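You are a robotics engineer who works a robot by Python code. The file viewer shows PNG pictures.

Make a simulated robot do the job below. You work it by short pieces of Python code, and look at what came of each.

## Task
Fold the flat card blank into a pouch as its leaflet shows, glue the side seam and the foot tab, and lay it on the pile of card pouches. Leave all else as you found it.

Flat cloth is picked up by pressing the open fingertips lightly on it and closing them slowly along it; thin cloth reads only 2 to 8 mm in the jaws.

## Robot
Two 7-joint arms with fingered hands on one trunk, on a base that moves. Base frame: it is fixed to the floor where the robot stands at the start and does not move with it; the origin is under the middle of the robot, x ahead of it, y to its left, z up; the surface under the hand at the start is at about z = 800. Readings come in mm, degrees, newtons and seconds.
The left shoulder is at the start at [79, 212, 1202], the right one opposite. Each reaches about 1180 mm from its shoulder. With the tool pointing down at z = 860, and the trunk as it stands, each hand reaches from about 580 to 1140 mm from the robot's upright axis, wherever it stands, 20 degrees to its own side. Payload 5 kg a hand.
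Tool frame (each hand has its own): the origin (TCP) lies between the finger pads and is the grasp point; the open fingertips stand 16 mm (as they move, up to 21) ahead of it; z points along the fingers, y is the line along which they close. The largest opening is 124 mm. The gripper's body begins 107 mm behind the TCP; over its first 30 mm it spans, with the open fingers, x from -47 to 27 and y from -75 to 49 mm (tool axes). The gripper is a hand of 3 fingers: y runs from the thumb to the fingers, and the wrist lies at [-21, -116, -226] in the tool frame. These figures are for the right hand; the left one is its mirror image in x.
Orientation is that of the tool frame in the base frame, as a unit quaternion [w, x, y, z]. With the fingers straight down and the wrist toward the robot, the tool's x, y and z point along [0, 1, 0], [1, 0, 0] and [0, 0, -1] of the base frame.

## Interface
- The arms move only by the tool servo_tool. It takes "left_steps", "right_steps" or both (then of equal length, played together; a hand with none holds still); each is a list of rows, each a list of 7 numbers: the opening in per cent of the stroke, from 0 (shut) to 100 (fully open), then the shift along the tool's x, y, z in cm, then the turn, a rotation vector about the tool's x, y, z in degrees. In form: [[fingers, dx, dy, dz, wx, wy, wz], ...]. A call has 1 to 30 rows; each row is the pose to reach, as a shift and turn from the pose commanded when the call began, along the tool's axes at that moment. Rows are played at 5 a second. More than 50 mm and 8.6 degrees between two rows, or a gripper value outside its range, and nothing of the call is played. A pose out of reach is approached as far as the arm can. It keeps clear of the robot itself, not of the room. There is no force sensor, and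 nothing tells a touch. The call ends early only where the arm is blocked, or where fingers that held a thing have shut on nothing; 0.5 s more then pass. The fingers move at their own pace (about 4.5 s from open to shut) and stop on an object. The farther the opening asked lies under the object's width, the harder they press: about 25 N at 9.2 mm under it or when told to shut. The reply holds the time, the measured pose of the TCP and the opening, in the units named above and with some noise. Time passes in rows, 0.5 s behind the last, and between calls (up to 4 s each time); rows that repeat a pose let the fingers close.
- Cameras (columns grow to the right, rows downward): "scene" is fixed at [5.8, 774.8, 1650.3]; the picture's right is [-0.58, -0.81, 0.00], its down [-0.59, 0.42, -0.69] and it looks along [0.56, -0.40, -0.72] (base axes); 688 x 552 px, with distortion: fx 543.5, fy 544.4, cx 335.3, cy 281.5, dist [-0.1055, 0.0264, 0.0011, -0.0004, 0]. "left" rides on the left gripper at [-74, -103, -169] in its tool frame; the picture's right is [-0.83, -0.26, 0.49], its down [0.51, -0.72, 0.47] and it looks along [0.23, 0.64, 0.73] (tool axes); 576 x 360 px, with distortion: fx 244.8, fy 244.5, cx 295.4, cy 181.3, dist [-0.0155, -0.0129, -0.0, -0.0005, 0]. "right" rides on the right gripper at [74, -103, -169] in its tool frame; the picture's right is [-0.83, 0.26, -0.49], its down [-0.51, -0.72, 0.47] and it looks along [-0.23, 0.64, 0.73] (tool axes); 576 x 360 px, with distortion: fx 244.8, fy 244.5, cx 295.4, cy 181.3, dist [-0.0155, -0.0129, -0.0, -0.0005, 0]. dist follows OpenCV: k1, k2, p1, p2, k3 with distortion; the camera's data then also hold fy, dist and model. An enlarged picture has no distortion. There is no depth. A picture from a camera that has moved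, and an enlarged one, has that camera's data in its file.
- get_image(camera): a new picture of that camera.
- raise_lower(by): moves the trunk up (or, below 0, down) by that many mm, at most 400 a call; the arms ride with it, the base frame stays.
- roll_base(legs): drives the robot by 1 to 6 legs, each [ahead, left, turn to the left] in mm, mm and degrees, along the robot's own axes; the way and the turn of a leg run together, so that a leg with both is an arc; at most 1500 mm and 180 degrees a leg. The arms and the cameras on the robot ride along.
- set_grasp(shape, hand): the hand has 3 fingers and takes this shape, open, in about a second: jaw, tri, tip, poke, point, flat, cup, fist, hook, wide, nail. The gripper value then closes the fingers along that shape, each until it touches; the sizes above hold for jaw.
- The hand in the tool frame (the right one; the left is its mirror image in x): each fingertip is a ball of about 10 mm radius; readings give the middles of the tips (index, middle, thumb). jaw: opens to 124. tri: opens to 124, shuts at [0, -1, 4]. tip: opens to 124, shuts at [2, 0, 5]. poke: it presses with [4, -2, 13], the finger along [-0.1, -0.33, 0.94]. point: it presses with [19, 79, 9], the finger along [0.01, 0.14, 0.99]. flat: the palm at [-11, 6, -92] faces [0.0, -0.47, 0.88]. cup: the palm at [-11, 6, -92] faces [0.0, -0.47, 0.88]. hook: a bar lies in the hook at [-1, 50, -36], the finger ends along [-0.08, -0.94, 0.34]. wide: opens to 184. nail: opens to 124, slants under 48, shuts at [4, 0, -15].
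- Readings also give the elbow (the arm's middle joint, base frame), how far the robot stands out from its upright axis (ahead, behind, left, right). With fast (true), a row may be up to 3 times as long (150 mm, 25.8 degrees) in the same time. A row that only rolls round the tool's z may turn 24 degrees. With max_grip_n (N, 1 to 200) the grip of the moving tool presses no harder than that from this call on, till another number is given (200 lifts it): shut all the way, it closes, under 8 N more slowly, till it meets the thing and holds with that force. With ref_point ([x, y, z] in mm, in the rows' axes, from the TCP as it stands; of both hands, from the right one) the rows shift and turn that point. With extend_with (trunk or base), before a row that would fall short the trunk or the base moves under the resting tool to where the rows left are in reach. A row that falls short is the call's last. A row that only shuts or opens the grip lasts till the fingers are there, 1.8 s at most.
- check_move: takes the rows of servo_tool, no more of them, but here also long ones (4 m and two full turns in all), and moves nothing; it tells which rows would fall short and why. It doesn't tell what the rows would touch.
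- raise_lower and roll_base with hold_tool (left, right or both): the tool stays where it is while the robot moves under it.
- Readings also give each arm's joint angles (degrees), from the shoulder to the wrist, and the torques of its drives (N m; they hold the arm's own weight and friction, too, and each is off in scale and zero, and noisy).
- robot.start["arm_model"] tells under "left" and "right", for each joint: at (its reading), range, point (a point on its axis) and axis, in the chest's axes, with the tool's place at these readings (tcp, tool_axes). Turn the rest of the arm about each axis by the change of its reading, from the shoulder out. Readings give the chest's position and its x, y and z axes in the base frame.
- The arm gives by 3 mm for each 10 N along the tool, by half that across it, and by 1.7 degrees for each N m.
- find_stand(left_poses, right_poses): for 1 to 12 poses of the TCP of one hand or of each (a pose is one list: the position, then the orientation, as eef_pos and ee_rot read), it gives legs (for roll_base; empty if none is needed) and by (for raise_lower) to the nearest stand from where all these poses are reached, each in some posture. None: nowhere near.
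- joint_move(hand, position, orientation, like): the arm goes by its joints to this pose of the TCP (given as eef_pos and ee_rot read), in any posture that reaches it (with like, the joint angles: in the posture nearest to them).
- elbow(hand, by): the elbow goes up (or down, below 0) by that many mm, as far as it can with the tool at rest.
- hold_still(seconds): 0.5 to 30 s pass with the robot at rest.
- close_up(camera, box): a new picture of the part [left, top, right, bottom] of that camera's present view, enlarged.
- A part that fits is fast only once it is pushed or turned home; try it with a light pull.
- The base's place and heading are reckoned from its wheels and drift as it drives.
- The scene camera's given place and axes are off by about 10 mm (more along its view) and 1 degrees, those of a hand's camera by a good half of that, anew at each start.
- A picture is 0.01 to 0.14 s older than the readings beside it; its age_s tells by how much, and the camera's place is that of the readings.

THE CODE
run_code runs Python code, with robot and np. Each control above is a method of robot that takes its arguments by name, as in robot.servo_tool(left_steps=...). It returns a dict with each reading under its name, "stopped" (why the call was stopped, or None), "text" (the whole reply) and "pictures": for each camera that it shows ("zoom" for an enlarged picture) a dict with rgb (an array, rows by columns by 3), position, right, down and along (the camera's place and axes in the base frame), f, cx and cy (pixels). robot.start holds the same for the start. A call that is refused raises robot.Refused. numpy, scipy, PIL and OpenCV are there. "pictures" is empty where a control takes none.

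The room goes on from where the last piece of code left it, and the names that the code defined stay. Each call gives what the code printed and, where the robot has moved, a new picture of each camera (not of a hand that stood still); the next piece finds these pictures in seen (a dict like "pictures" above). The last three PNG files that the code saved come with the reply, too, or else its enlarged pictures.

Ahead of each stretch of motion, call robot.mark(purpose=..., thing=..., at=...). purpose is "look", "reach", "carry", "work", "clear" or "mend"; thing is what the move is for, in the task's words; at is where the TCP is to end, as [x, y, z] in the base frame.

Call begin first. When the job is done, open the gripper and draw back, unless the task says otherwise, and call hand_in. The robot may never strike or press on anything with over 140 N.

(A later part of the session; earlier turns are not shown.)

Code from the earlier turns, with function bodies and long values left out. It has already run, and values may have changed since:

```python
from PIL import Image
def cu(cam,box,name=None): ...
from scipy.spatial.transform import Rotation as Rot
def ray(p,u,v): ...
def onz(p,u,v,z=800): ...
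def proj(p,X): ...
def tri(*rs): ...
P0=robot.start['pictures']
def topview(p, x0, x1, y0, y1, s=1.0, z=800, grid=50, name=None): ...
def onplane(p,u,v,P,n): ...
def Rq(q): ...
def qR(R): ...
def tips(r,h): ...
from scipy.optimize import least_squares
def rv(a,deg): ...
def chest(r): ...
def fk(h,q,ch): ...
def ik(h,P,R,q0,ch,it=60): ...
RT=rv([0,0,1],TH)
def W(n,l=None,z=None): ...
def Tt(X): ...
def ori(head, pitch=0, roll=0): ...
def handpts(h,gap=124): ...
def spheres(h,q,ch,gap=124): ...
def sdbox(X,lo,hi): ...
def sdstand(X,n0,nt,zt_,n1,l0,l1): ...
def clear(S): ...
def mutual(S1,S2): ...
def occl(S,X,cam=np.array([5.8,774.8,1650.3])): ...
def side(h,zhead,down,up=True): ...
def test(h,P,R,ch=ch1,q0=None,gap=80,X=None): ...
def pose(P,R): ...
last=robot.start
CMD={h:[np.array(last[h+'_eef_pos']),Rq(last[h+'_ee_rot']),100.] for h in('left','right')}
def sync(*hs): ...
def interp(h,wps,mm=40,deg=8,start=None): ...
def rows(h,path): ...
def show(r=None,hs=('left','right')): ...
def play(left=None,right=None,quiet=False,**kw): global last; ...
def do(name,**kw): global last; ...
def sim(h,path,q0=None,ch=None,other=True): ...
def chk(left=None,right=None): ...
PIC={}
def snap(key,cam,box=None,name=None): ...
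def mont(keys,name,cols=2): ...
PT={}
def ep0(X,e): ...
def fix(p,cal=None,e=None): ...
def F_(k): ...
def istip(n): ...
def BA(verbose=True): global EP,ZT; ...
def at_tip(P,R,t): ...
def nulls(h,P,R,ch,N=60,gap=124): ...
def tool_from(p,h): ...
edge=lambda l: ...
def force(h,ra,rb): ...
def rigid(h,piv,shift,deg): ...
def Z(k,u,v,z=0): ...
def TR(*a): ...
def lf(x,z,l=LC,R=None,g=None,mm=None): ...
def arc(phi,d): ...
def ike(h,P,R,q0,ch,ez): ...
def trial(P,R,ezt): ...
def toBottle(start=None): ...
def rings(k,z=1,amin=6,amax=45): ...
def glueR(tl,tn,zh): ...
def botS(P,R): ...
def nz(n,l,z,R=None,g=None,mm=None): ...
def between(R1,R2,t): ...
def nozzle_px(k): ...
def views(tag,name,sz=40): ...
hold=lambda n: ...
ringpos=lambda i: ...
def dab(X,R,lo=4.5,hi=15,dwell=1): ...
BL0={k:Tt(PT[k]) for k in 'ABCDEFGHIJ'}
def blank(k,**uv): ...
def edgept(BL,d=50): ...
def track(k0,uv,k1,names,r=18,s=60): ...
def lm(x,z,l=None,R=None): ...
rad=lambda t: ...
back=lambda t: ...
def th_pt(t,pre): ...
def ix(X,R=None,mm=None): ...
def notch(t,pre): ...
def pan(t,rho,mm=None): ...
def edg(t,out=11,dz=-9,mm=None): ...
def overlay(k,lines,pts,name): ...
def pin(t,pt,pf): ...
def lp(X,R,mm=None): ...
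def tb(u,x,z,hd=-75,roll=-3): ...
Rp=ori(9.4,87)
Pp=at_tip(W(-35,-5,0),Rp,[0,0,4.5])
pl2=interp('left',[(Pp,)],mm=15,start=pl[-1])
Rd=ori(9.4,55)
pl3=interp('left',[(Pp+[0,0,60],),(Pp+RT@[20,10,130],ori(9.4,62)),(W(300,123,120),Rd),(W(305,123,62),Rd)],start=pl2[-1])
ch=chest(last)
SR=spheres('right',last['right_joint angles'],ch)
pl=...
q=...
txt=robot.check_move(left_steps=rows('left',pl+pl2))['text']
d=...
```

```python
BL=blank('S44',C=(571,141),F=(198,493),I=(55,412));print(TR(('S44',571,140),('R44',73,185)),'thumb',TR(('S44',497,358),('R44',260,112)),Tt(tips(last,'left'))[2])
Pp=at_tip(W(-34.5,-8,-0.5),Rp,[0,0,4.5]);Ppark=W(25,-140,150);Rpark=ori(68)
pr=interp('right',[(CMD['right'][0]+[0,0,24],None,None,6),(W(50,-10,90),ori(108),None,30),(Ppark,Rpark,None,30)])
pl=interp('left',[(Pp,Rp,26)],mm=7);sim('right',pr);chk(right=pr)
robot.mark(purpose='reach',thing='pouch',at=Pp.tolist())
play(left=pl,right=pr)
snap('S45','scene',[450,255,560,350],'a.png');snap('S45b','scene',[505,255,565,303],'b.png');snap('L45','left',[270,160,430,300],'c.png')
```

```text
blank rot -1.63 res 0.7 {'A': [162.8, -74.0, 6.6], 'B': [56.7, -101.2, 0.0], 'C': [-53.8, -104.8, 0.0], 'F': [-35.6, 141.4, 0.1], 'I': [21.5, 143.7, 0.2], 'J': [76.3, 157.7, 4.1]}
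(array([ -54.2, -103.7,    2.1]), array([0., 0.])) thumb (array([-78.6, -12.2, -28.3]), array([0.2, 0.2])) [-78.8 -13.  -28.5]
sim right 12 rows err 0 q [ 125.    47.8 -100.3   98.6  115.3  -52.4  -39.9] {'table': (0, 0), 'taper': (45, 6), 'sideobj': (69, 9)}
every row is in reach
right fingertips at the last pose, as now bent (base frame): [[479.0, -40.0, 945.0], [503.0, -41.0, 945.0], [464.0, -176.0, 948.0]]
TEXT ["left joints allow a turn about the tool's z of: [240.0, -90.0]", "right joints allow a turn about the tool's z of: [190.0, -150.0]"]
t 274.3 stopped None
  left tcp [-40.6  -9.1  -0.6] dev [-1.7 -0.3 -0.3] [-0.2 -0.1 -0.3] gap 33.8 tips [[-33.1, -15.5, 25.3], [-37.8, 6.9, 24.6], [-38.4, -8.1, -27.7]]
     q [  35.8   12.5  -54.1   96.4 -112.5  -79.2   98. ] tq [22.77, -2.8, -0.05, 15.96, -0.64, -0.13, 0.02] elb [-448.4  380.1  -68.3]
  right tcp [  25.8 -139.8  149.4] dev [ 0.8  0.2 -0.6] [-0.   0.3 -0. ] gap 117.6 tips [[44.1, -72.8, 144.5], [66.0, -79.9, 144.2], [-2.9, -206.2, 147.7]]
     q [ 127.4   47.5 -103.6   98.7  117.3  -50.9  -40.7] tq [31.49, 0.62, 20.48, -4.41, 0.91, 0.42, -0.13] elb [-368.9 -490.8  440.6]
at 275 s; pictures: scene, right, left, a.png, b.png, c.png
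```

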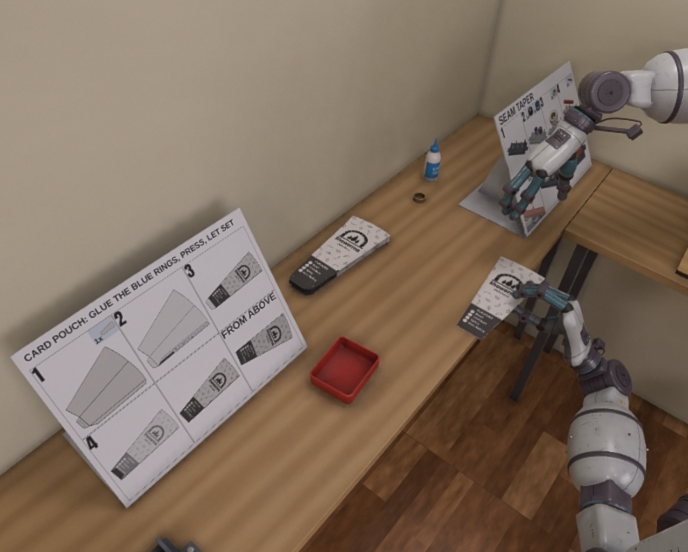

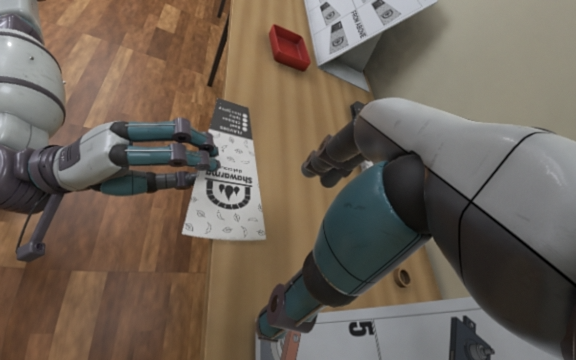

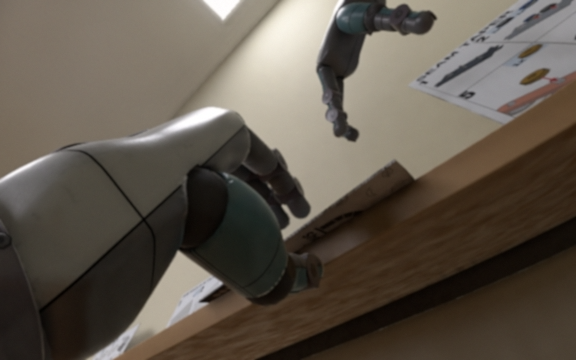

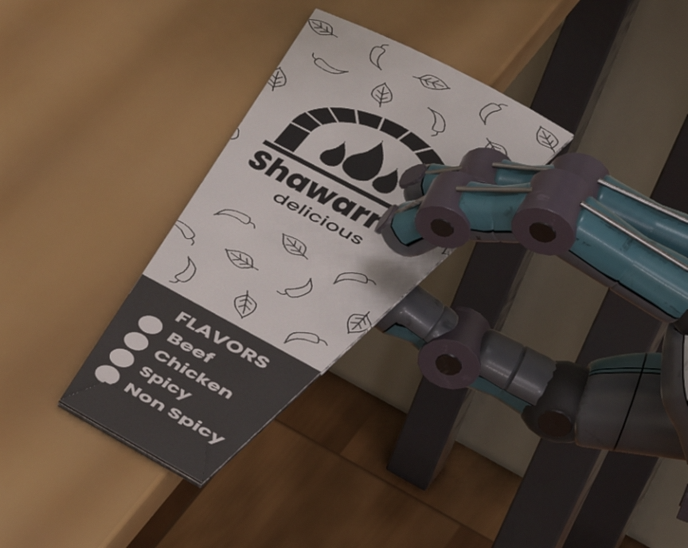

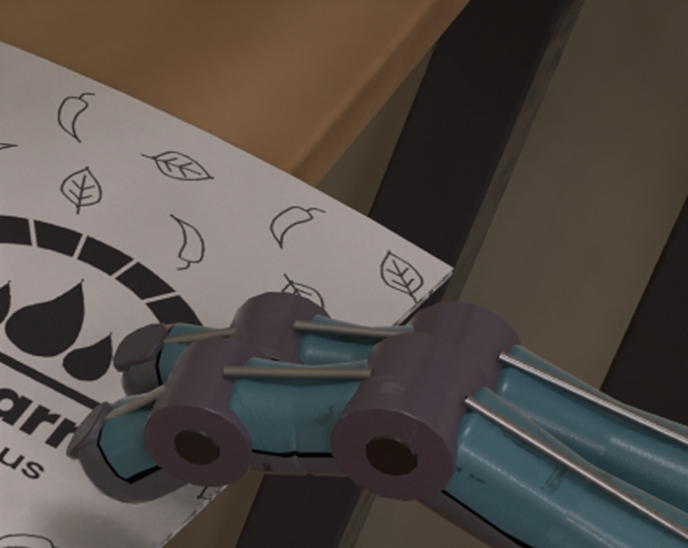

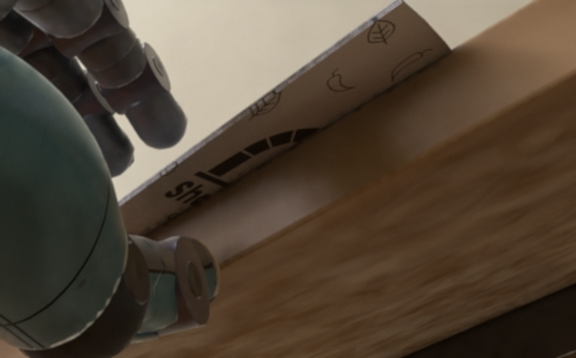

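```python
snap('R45','right',[165,205,275,260],'c.png')
BL=blank('S45',C=(574,137),F=(203,487),I=(58,406),B=(316,10))
Pp=CMD['left'][0]+RT@[4.5,0,1.5]
robot.mark(purpose='reach',thing='pouch',at=Pp.tolist())
play(left=interp('left',[(Pp,None,20),(Pp,None,0),(Pp,None,0)]),max_grip_n=15);print(last['left_fingertips'])
snap('S46','scene',[450,255,560,350],'a.png');snap('L46','left',[260,170,390,290],'b.png')
```

```text
blank rot -1.75 res 0.7 {'A': [162.8, -77.6, 6.6], 'B': [56.6, -104.6, 0.0], 'C': [-53.9, -107.9, 0.0], 'F': [-35.2, 138.2, 0.1], 'I': [22.0, 140.4, 0.2], 'J': [76.8, 154.2, 4.1]}
TEXT ["left joints allow a turn about the tool's z of: [240.0, -90.0]"]
t 280.5 stopped None
  left tcp [-35.  -10.    3.3] dev [-0.6 -1.2  2.1] [-0.1  0.   0. ] gap 0.2 tips [[-29.1, -18.3, 10.1], [-31.5, 6.6, 11.1], [-32.7, -9.5, -7.5]]
     q [  36.3   12.5  -53.9   96.2 -112.3  -78.8   97.9] tq [22.68, -3.08, 1.14, 16.36, -0.37, -0.06, -0.05] elb [-446.6  379.2  -69.1]
[[-9.2, 7.0, 4.1], [15.8, 8.1, 5.7], [0.1, -10.7, 2.9]]
at 281 s; pictures: scene, left, c.png, a.png, b.png
```

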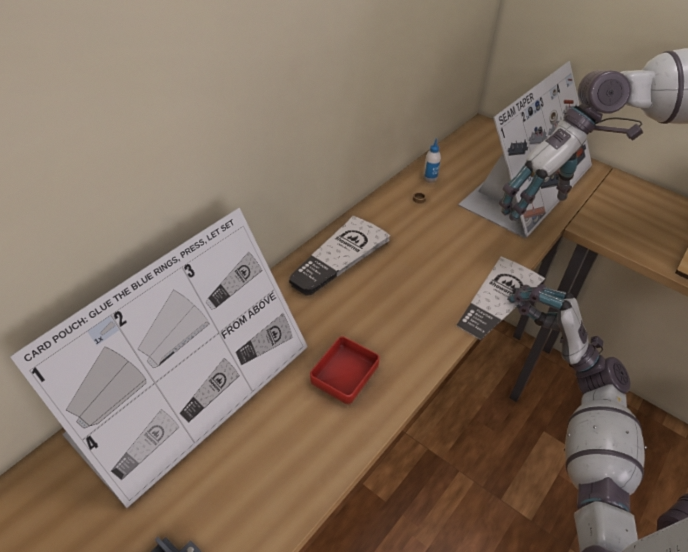

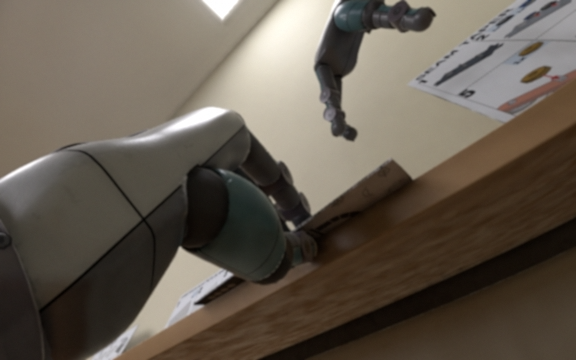

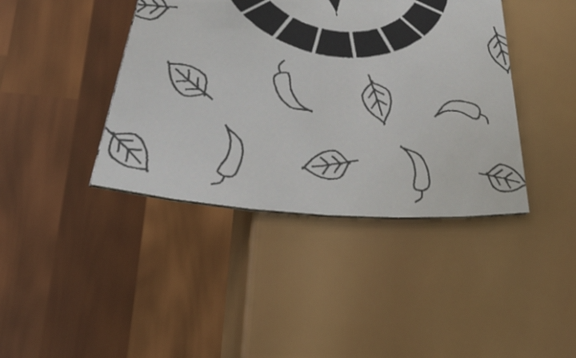

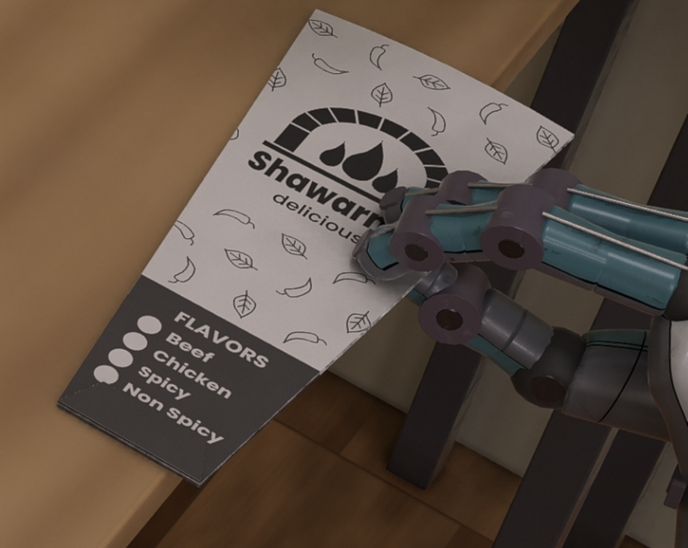

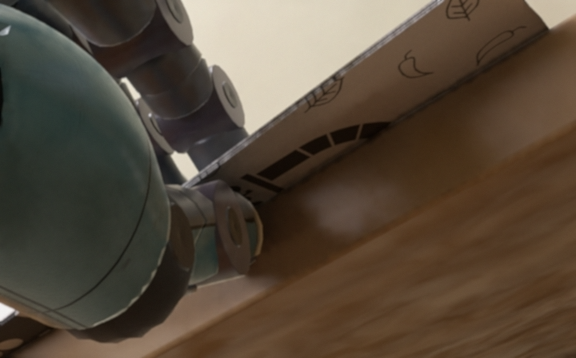

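```python
Rm=Rq(last['left_ee_rot']);Pm=np.array(last['left_eef_pos']);PC={k:Rm.T@(W(BL[k]+[0,0,1])-Pm) for k in 'BCFI'};print(PC)
def pouchS(P,R,droop=8):
    c=np.array([rv([1,0,0],droop)@PC[k] for k in 'BCFIB']);pts=np.vstack([np.linspace(c[i],c[i+1],6) for i in range(4)]);return np.c_[P+pts@R.T,np.ones(len(pts))]
Rd=ori(9.4,54)
pl=interp('left',[(Pp+RT@[-4,0,12],None,0,6),(Pp+RT@[-6,8,45],ori(9.4,85),0,17),(W(-30,75,110),ori(9.4,72),0,28),(W(50,122,138),ori(9.4,57),0,32),(W(290,124,128),Rd,0,36)],deg=6)
sim('left',pl);SR=spheres('right',last['right_joint angles'],chest(last))
print([(clear(pouchS(P,R))['table'],mutual(pouchS(P,R),SR)) for P,R,g in pl]);txt=robot.check_move(left_steps=rows('left',pl))['text'];assert txt.startswith('every')
robot.mark(purpose='carry',thing='pouch',at=W(310,124,72).tolist())
play(left=pl);print(last['left_fingertips'])
snap('S47','scene',[280,175,420,290],'a.png');snap('L47','left',[230,130,480,330],'b.png');snap('R47','right',[300,40,460,160],'c.png')
```

```text
{'B': array([-108.3,    1.5,   74.9]), 'C': array([-93.5,  -4.3, -34.5]), 'F': array([146.2,  -0.7,  24.1]), 'I': array([139. ,   2.5,  80.8])}
sim left 21 rows err 0 q [ 58.   16.6 -27.1  98.3 -45.  -57.3  60.6] {'table': (2, 0), 'other': (59, 18)}
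[(-7, 142), (-3, 138), (0, 134), (10, 124), (20, 113), (30, 103), (41, 87), (53, 74), (65, 66), (76, 64), (79, 64), (81, 66), (84, 73), (86, 84), (84, 88), (83, 98), (81, 113), (79, 134), (77, 160), (75, 189), (73, 219)]
TEXT ["left joints allow a turn about the tool's z of: [300.0, -160.0]"]
t 287.8 stopped None
  left tcp [291.3 125.2 129.9] dev [1.3 1.2 1.9] [-0.4  0.   0.2] gap 0.2 tips [[300.6, 117.3, 134.1], [296.8, 141.4, 133.2], [287.4, 124.6, 119.5]]
     q [ 57.6  15.7 -26.1  98.3 -45.3 -56.8  60. ] tq [46.99, 3.14, 3.42, 14.61, -0.49, 0.98, 0.17] elb [-268.8  376.7    8.1]
[[-9.4, 8.0, 3.9], [15.0, 7.5, 4.6], [0.1, -10.7, 2.9]]
at 289 s; pictures: scene, left, a.png, b.png, c.png
```

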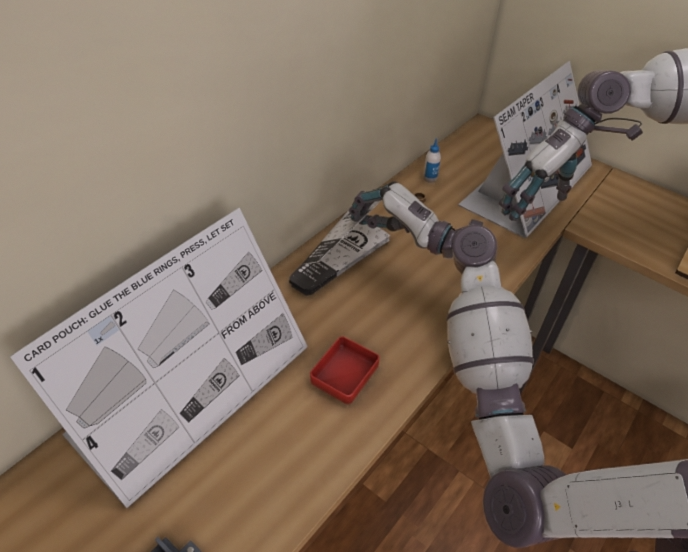

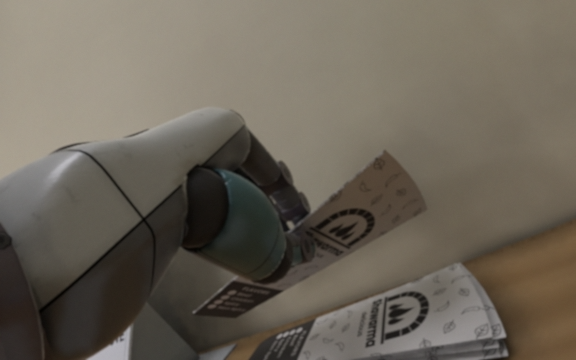

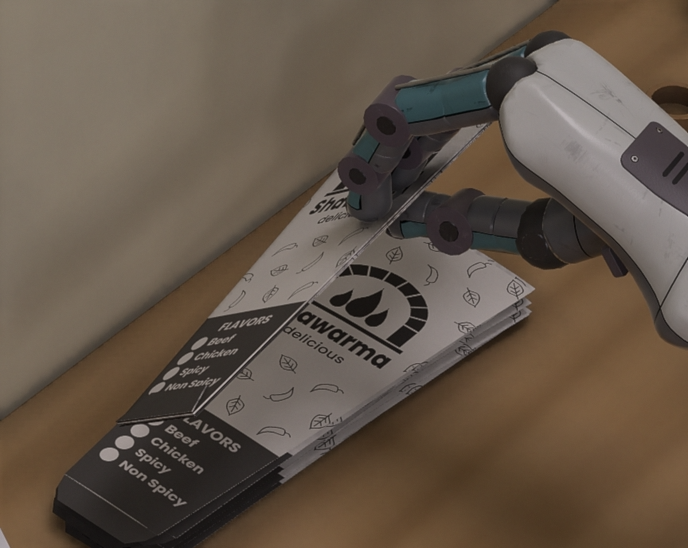

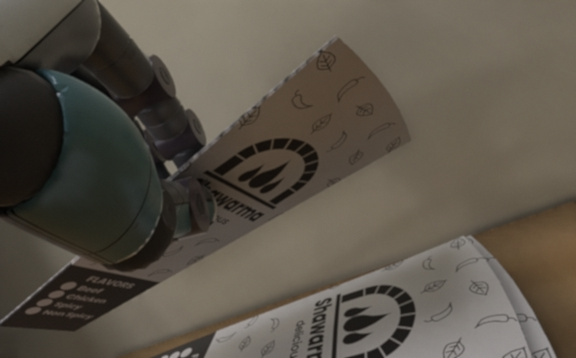

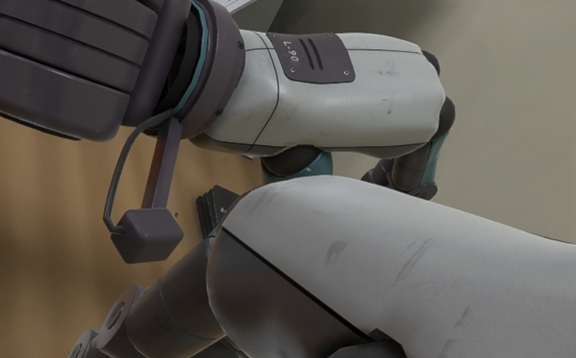

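```python
snap('L47f','left');snap('L47b','left',[180,270,290,340],'a.png');snap('L47c','left',[400,250,530,360],'b.png')
M0={k:np.r_[BL0[k][:2],0] for k in 'BCFI'};cen=np.mean(list(M0.values()),0)
def fitp(obs,x0):
    def f(x): return np.concatenate([proj(F_(k),W(Rot.from_rotvec(x[:3]).apply(M0[n]-cen)+x[3:]))[0]-uv for k,n,uv in obs])
    s=least_squares(f,x0);print('res',s.fun.round(1));return {n:Rot.from_rotvec(s.x[:3]).apply(M0[n]-cen)+s.x[3:] for n in M0},Rot.from_rotvec(s.x[:3]).as_matrix()
Q,RQ=fitp([('L47','C',(337,38)),('L47','B',(410,139)),('L47f','F',(192,314)),('L47','I',(78,331)),('S47','F',(195,415)),('S47','I',(117,422))],[0,.7,0,320,140,100])
print(Q,'incline',np.degrees(np.arccos(RQ[2,2])))
print('pile corner',TR(('L47',464,236),('S1b',403,27)),proj(F_('L47'),PT['pc1']),proj(F_('L47c'),[PT['pc1'],PT['pc2']]),proj(F_('L47f'),[PT['d1'],PT['d4']]))
```

```text
res [ 0.5 -0.4  1.2 -1.1  1.9  0.9 -2.8 -0.6 -1.   0.  -0.2  1.1]
{'B': array([368.8,  29.1,  88.7]), 'C': array([280.4,  30.2, 155.1]), 'F': array([279.6, 272.2, 106.6]), 'I': array([325.2, 272.1,  72.1])} incline 37.9935508262304
pile corner (array([387.8,  33.3,  20.5]), array([0.4, 0.4])) [[472.7 238. ]] [[259.6  44.5]
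 [421.1 279.7]] [[301.4 331.5]
 [281.5 337.5]]
at 291 s; pictures: a.png, b.png
```

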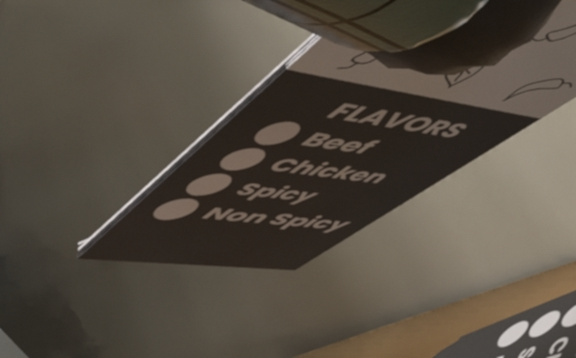

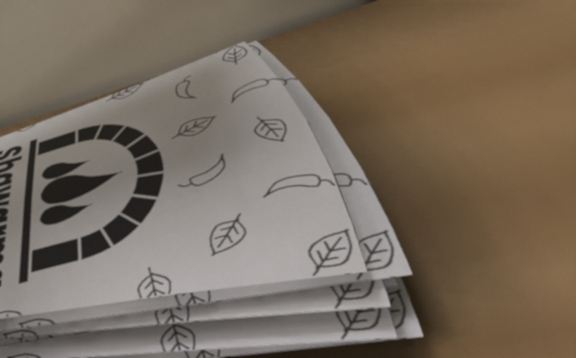

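```python
print(TR(('L47c',247,41),('S1b',403,27)),Z('L47c',366,272,20),Z('L47c',412,275,16))
e0=Q['I']-Q['B'];e0/=np.linalg.norm(e0);e1=np.array([-29.5,239.6,0]);e1/=np.linalg.norm(e1);en=np.array([e1[1],-e1[0],0])
Ra=Rot.align_vectors([e1],[e0])[0].as_matrix();Bt=np.array([388,32,21.])-en*5
Pd=W(Bt+Ra@(Tt(CMD['left'][0])-Q['B']));Rd2=RT@Ra@RT.T@CMD['left'][1];print(Tt(Pd))
pl=interp('left',[(Pd+[0,0,22],Rd2,0,12),(Pd+[0,0,6],Rd2,0,8),(Pd,Rd2,0,3)]);sim('left',pl)
robot.mark(purpose='carry',thing='pouch',at=Pd.tolist())
play(left=pl)
snap('S48','scene',[280,195,410,300],'a.png');snap('L48','left',[180,130,480,350],'b.png');snap('L48b','left',[370,160,470,240],'c.png')
```

```text
(array([388.2,  32.8,  20. ]), array([0.5, 0.5])) [280.1  32.2  20. ] [282.2  25.   16. ]
[309.8 127.6  67.3]
sim left 8 rows err 0 q [ 56.4  17.2 -27.2  91.9 -48.1 -49.3  63.4] {'table': (15, 7)}
TEXT ["left joints allow a turn about the tool's z of: [290.0, -160.0]"]
t 293.1 stopped None
  left tcp [309.1 125.6  76.6] dev [-0.8 -2.   9.3] [-0.5 -0.4 -0. ] gap 0.2 tips [[317.9, 116.9, 80.3], [314.1, 142.3, 79.0], [305.1, 125.9, 66.2]]
     q [ 56.9  17.2 -27.4  91.9 -47.8 -49.6  63.8] tq [13.54, 6.84, 0.4, 1.62, 0.03, 0.77, 0.13] elb [-274.9  390.5    4.9]
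at 294 s; pictures: scene, left, a.png, b.png, c.png
```

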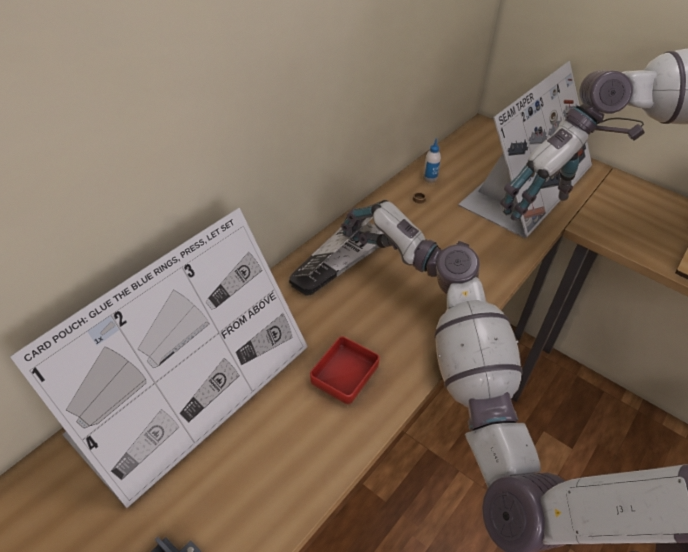

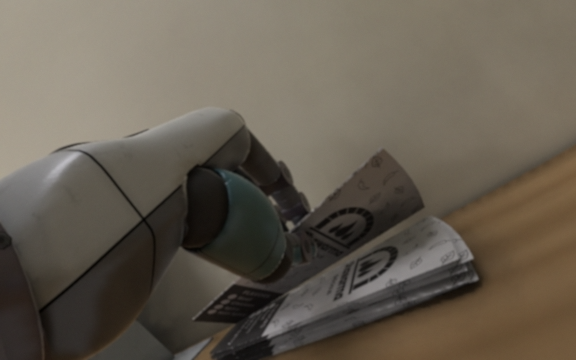

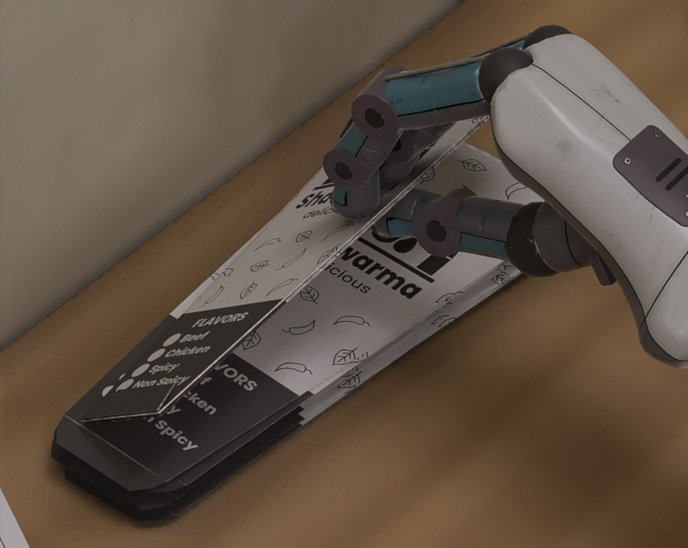

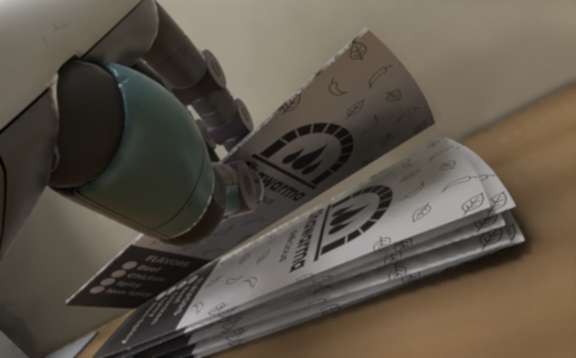

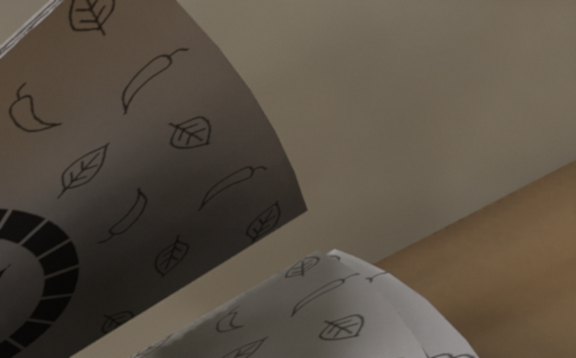

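```python
robot.mark(purpose='mend',thing='pouch',at=(Pd+[0,0,15]).tolist())
qc=last['left_joint angles'];pts=fk('left',qc,chest(last))[2];print(Tt(pts[3:6]))
play(left=interp('left',[(Pd+[0,0,15],)],mm=8))
do('elbow',hand='left',by=130);show(hs=['left'])
def spheres(h,q,ch,gap=124):
    p,R,pts,ax=fk(h,q,ch); H=handpts(h,gap); S=[np.c_[p+H[:,:3]@R.T,H[:,3]]]
    a=pts[4]+(pts[4]-pts[5])*0.45
    for a,b,r in [(pts[1],pts[3],[70,60,55,55,55,55,55,60]),(a,pts[5],[60,55,55,70,82,75,50,55])]:
        S.append(np.c_[np.linspace(a,b,8),r])
    return np.vstack(S)
print('at contact',clear(spheres('left',qc,chest(last),0)[-8:]),'now',clear(spheres('left',last['left_joint angles'],chest(last),0)[-8:]))
```

```text
[[-276.1  389.1    7.2]
 [-156.9  306.3   21. ]
 [  57.2  117.6  114.7]]
TEXT ["left joints allow a turn about the tool's z of: [290.0, -160.0]"]
t 294.9 stopped None
  left tcp [310.6 127.   81.1] dev [ 0.8 -0.6 -1.2] [-0.3  0.2 -0. ] gap 0.2 tips [[319.5, 118.3, 84.7], [315.7, 143.7, 83.5], [306.6, 127.3, 70.8]]
     q [ 57.3  17.3 -27.2  92.8 -46.2 -50.4  61.8] tq [47.14, 3.24, 3.81, 14.56, -0.57, 0.82, 0.14] elb [-270.8  391.6    7.2]
t 296.8 stopped None
  left tcp [311.3 127.1  82.7] dev [ 1.5 -0.6  0.4] [-0.3  0.2 -0. ] gap 0.2 tips [[320.2, 118.3, 86.3], [316.4, 143.7, 85.1], [307.3, 127.4, 72.4]]
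     q [ 77.9  35.6 -63.9  92.8 -33.9 -68.6  86.6] tq [52.65, 6.68, 8.79, 8.65, -0.76, 0.08, 0.02] elb [-169.7  496.7  139. ]
at contact {'table': -5, 'side': 378, 'wall': 324, 'wallR': 704, 'taper': 264, 'leaf': 232, 'tray': 64, 'ring': 308, 'sideobj': 491} now {'table': 41, 'side': 380, 'wall': 324, 'wallR': 703, 'taper': 263, 'leaf': 183, 'tray': 38, 'ring': 311, 'sideobj': 492}
at 297 s; pictures: scene, left
```

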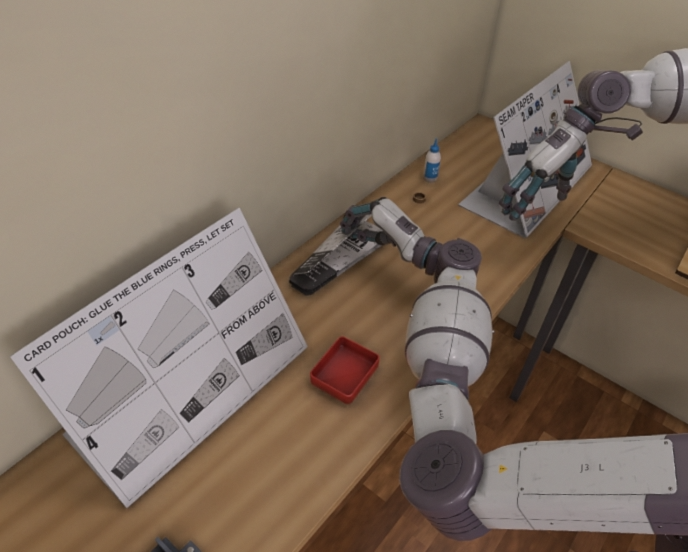

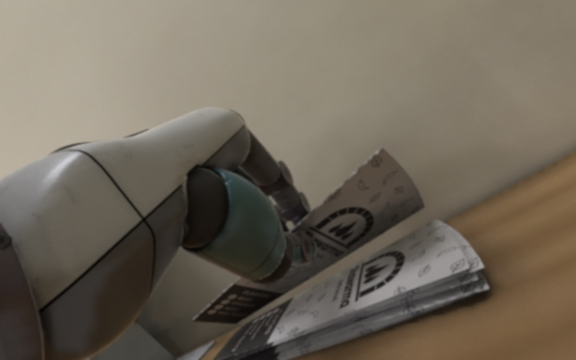

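```python
Pd2=Pd+[0,0,-1]
pl0=interp('left',[(Pd2+[0,0,5],None,0,6),(Pd2,None,0,2.5)])
TH0=np.array([0.1,-10.7,2.9]);TH1=np.array([0,-24,3.8])
t0=Tt(Pd2+Rd2@TH0);far=Bt+e1*((t0-Bt)@e1);far[2]=20.5;print(t0,far,(t0-far)@en,(t0-Bt)@e1)
wid=109.3-(109.3-57.2)*(((t0-Bt)@e1)-12.3)/(253.5-12.3);print('width',wid)
def thumb(dn,z,dp,g=22):
    R=rv(RT@e1,dp)@Rd2;X=far+en*dn;X[2]=z;return (at_tip(W(X),R,TH1),R,g)
def tharc(b,rho,dp):
    b=np.radians(b);return thumb(-(rho*np.cos(b)+10*np.sin(b)),20+rho*np.sin(b)-10*np.cos(b),dp)
t1=Tt(Pd2+Rd2@TH1);d=np.hypot((t1-far)@en,t1[2]-20);b1=np.degrees(np.arctan2(t1[2]-20,-(t1-far)@en)+np.arcsin(10/d));print(d,b1)
pl1=interp('left',[tharc(b1,d+3,2),tharc(b1-1,wid-5,4),tharc(b1-3,wid-2,6),tharc(b1-7,wid-1,9),tharc(b1-11,wid,12),tharc(13,wid,14),thumb(-wid-5,27.5,15),thumb(-wid-10,24,16),thumb(-wid-16,22,16),thumb(-wid-28,24,16,30)],start=(Pd2,Rd2,22))
q=sim('left',pl0);sim('left',pl1,q0=q);q=last['left_joint angles'];out=[]
for P,R,g in pl0+pl1:
    q,_,_=ik('left',P,R,q,chest(last));c=clear(spheres('left',q,chest(last),g*1.24)[-26:]);out.append((c['table'],c['tray']))
print(out,[round(float(np.degrees(np.arccos(-R[2,2])))) for P,R,g in pl1]);assert min(map(min,out))>15
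robot.mark(purpose='carry',thing='pouch',at=pl1[-1][0].tolist())
play(left=pl0);snap('L49','left',[370,160,470,240],'a.png')
play(left=interp('left',[(None,None,22)]));snap('S50','scene',[280,195,410,300]);snap('L50','left',[180,130,480,350])
play(left=pl1);snap('S51','scene',[280,195,410,300],'b.png');snap('L51','left',[230,100,480,290],'c.png')
```

```text
[305.8 128.   56. ] [370.2 135.9  20.5] -64.83490223311618 105.31269291249184
width 89.2089498310911
76.02656574271853 26.51241889434519
sim left 4 rows err 0 q [ 77.1  35.3 -64.5  91.7 -35.4 -68.3  87.9] {'table': (29, 3), 'tray': (32, 3)}
sim left 10 rows err 0 q [ 77.7  36.6 -62.6  97.7 -15.8 -72.9  78.1] {'table': (11, 9), 'tray': (36, 0)}
[(37, 36), (33, 34), (31, 33), (29, 32), (36, 36), (42, 41), (47, 44), (51, 46), (55, 47), (58, 48), (59, 49), (59, 50), (57, 52), (58, 58)] [52, 50, 48, 45, 42, 40, 39, 38, 38, 38]
TEXT ["left joints allow a turn about the tool's z of: [110.0, -160.0]"]
t 298.3 stopped None
  left tcp [309.4 126.9  66.4] dev [-0.5 -0.7  0.1] [-0.2  0.2  0.1] gap 0.2 tips [[318.2, 118.2, 70.0], [314.0, 143.9, 69.4], [305.3, 127.2, 56.1]]
     q [ 76.8  35.2 -63.9  91.7 -35.3 -68.1  87.7] tq [51.98, 7.19, 9.25, 7.49, -0.73, 0.09, 0.11] elb [-178.6  493.5  133.9]
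TEXT ["left joints allow a turn about the tool's z of: [110.0, -160.0]"]
t 300.3 stopped None
  left tcp [309.7 127.2  66.1] dev [-0.1 -0.4 -0.2] [-0.3  0.3  0.1] gap 29.6 tips [[327.5, 119.9, 81.4], [325.4, 144.4, 83.1], [297.8, 127.0, 44.2]]
     q [ 76.8  35.2 -63.9  91.7 -35.2 -68.1  87.7] tq [52.54, 5.93, 8.62, 8.45, -0.82, 0.12, 0.1] elb [-178.6  493.5  133.9]
TEXT ["left joints allow a turn about the tool's z of: [270.0, -170.0]"]
t 302.9 stopped None
  left tcp [270.9 122.4  43.7] dev [0.5 0.3 2. ] [-0.3 -0.1 -0. ] gap 37.9 tips [[296.7, 114.8, 57.5], [294.6, 139.5, 57.8], [249.7, 120.8, 22.7]]
     q [ 76.9  36.4 -61.6  97.7 -16.2 -72.4  77.7] tq [52.19, 6.15, 8.34, 8.22, -0.7, 0.4, 0.11] elb [-176.7  504.3  136.9]
at 303 s; pictures: scene, left, a.png, b.png, c.png
```

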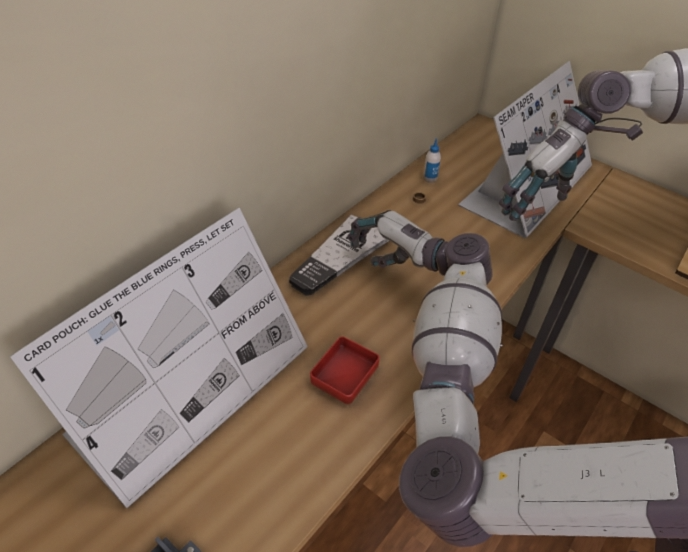

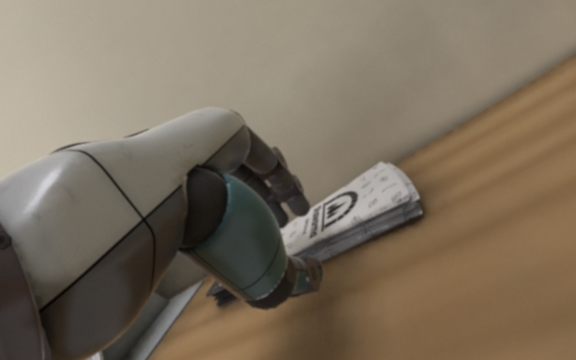

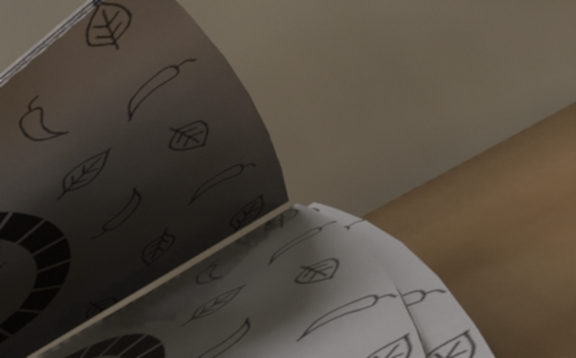

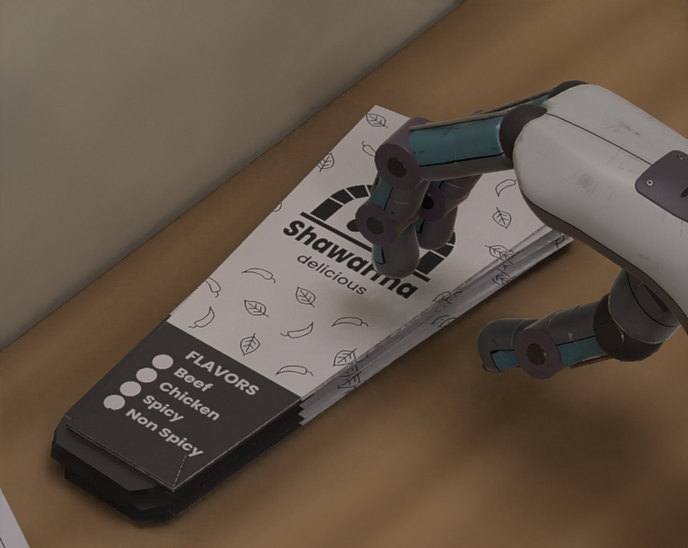

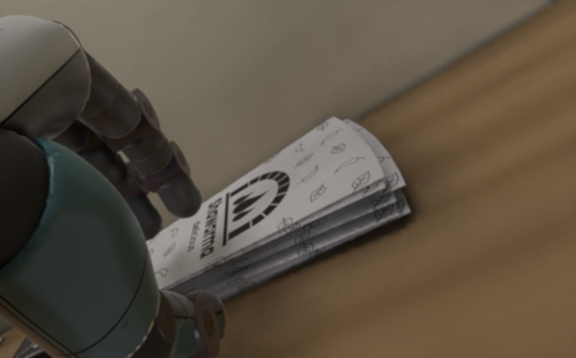

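```python
Pe=W(140,170,150);pl=interp('left',[(CMD['left'][0]+RT@[-22,4,32],None,36,20),(Pe,None,100,20)]);sim('left',pl)
robot.mark(purpose='clear',thing='pouch',at=Pe.tolist())
play(left=pl,max_grip_n=200)
snap('S52','scene',[280,205,400,301],'a.png');p=snap('S53','scene')
a=P0['scene']['rgb'].astype(float);b=p['rgb'].astype(float);b*=np.median(a/np.maximum(b,1));Image.fromarray(np.clip(np.abs(a-b)*4,0,255).astype(np.uint8)).save('b.png')
snap('S54','scene',[400,220,570,356],'c.png')
```

```text
sim left 9 rows err 0 q [ 75.8  47.2 -58.2 124.5 -10.  -89.   72.8] {'table': (26, 0), 'tray': (69, 0)}
TEXT ["left joints allow a turn about the tool's z of: [290.0, -120.0]"]
t 305.8 stopped None
  left tcp [141.  169.7 149.4] dev [ 1.  -0.3 -0.6] [-0.3 -0.1 -0. ] gap 91.0 tips [[187.7, 163.6, 179.7], [185.3, 188.7, 179.4], [99.5, 168.5, 111.9]]
     q [ 75.6  47.4 -58.  124.6 -10.  -88.6  73.1] tq [42.65, 8.61, 8.36, 5.75, -0.83, 0.51, 0.06] elb [-204.6  583.3  174.2]
at 307 s; pictures: scene, left, a.png, b.png, c.png
```

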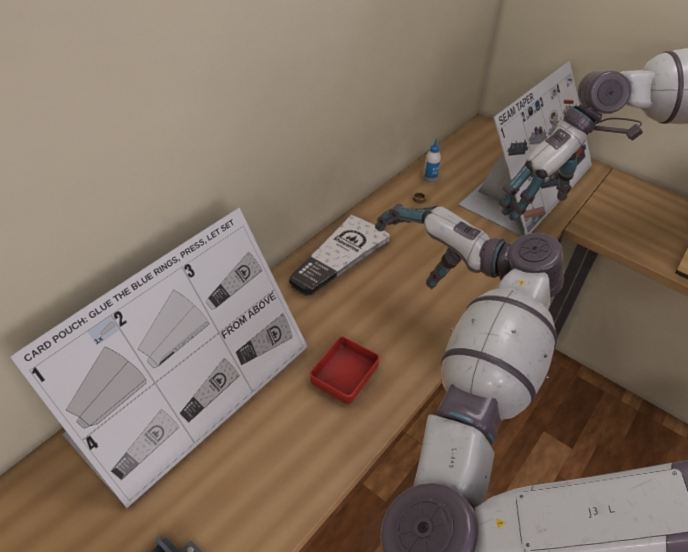

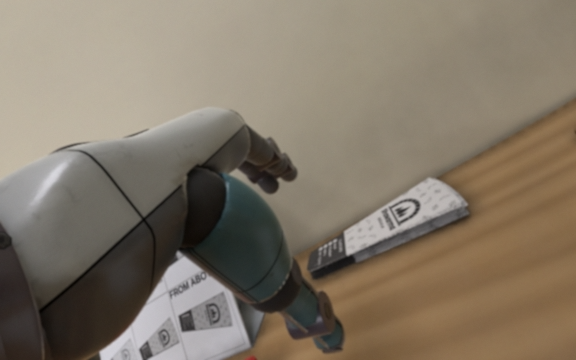

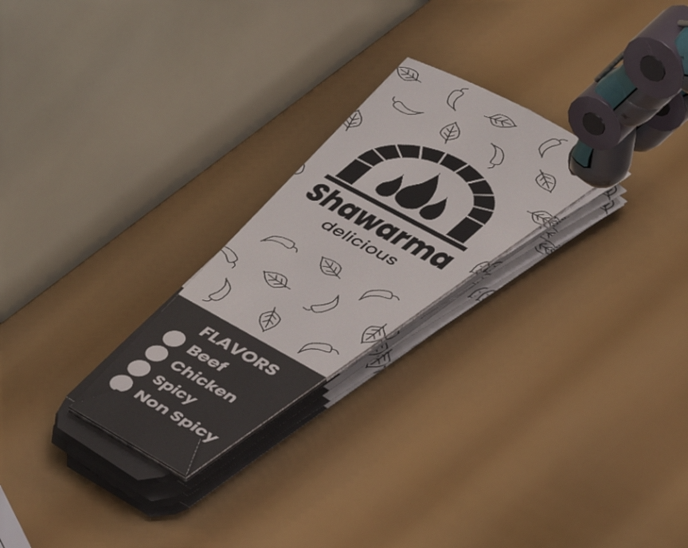

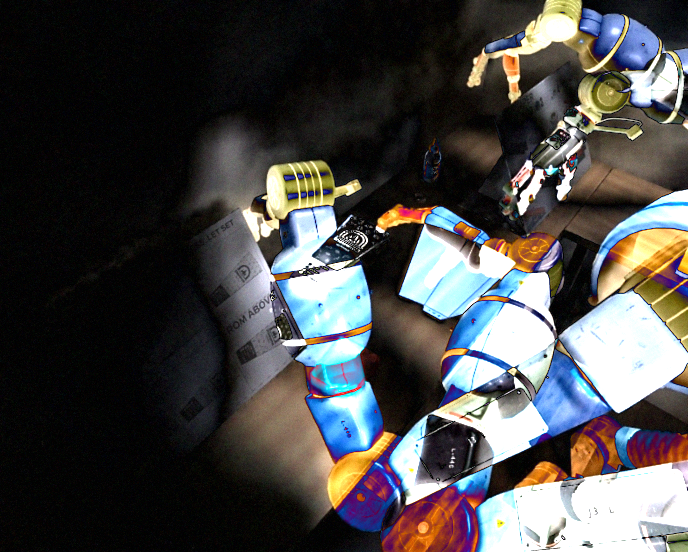

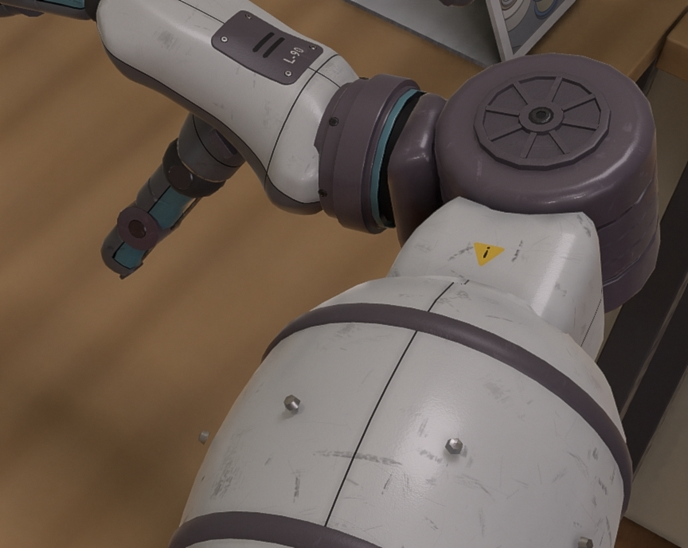

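```python
snap('L55','left',[390,165,486,235],'a.png');snap('L56','left',[295,220,391,285],'b.png');snap('S55','scene',[285,255,340,299],'c.png')
```

```text
at 309 s; pictures: a.png, b.png, c.png
```

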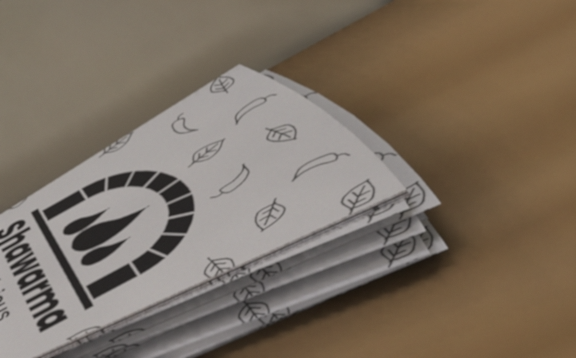

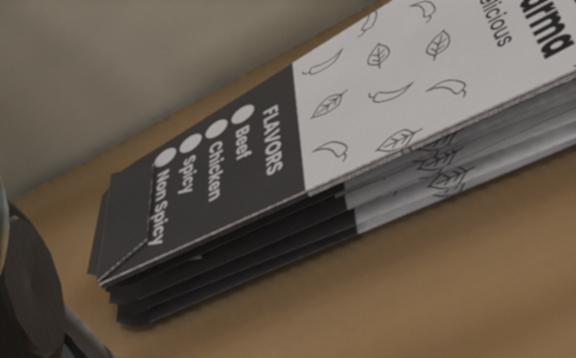

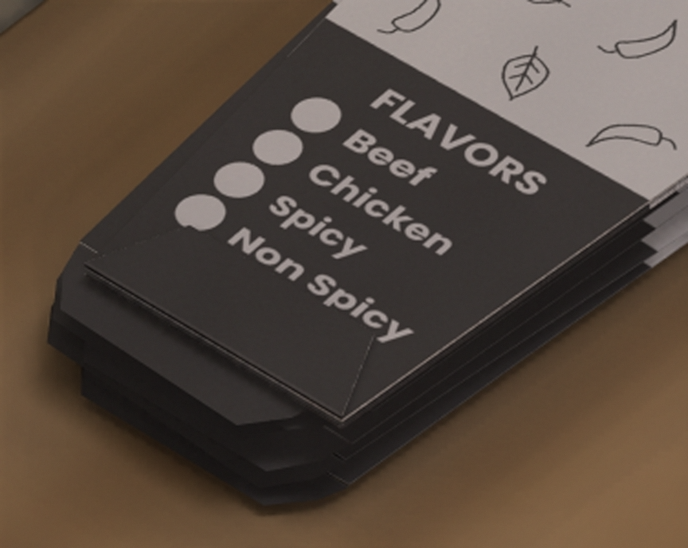

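Request:
hand_in()

```text
Handed in.
```

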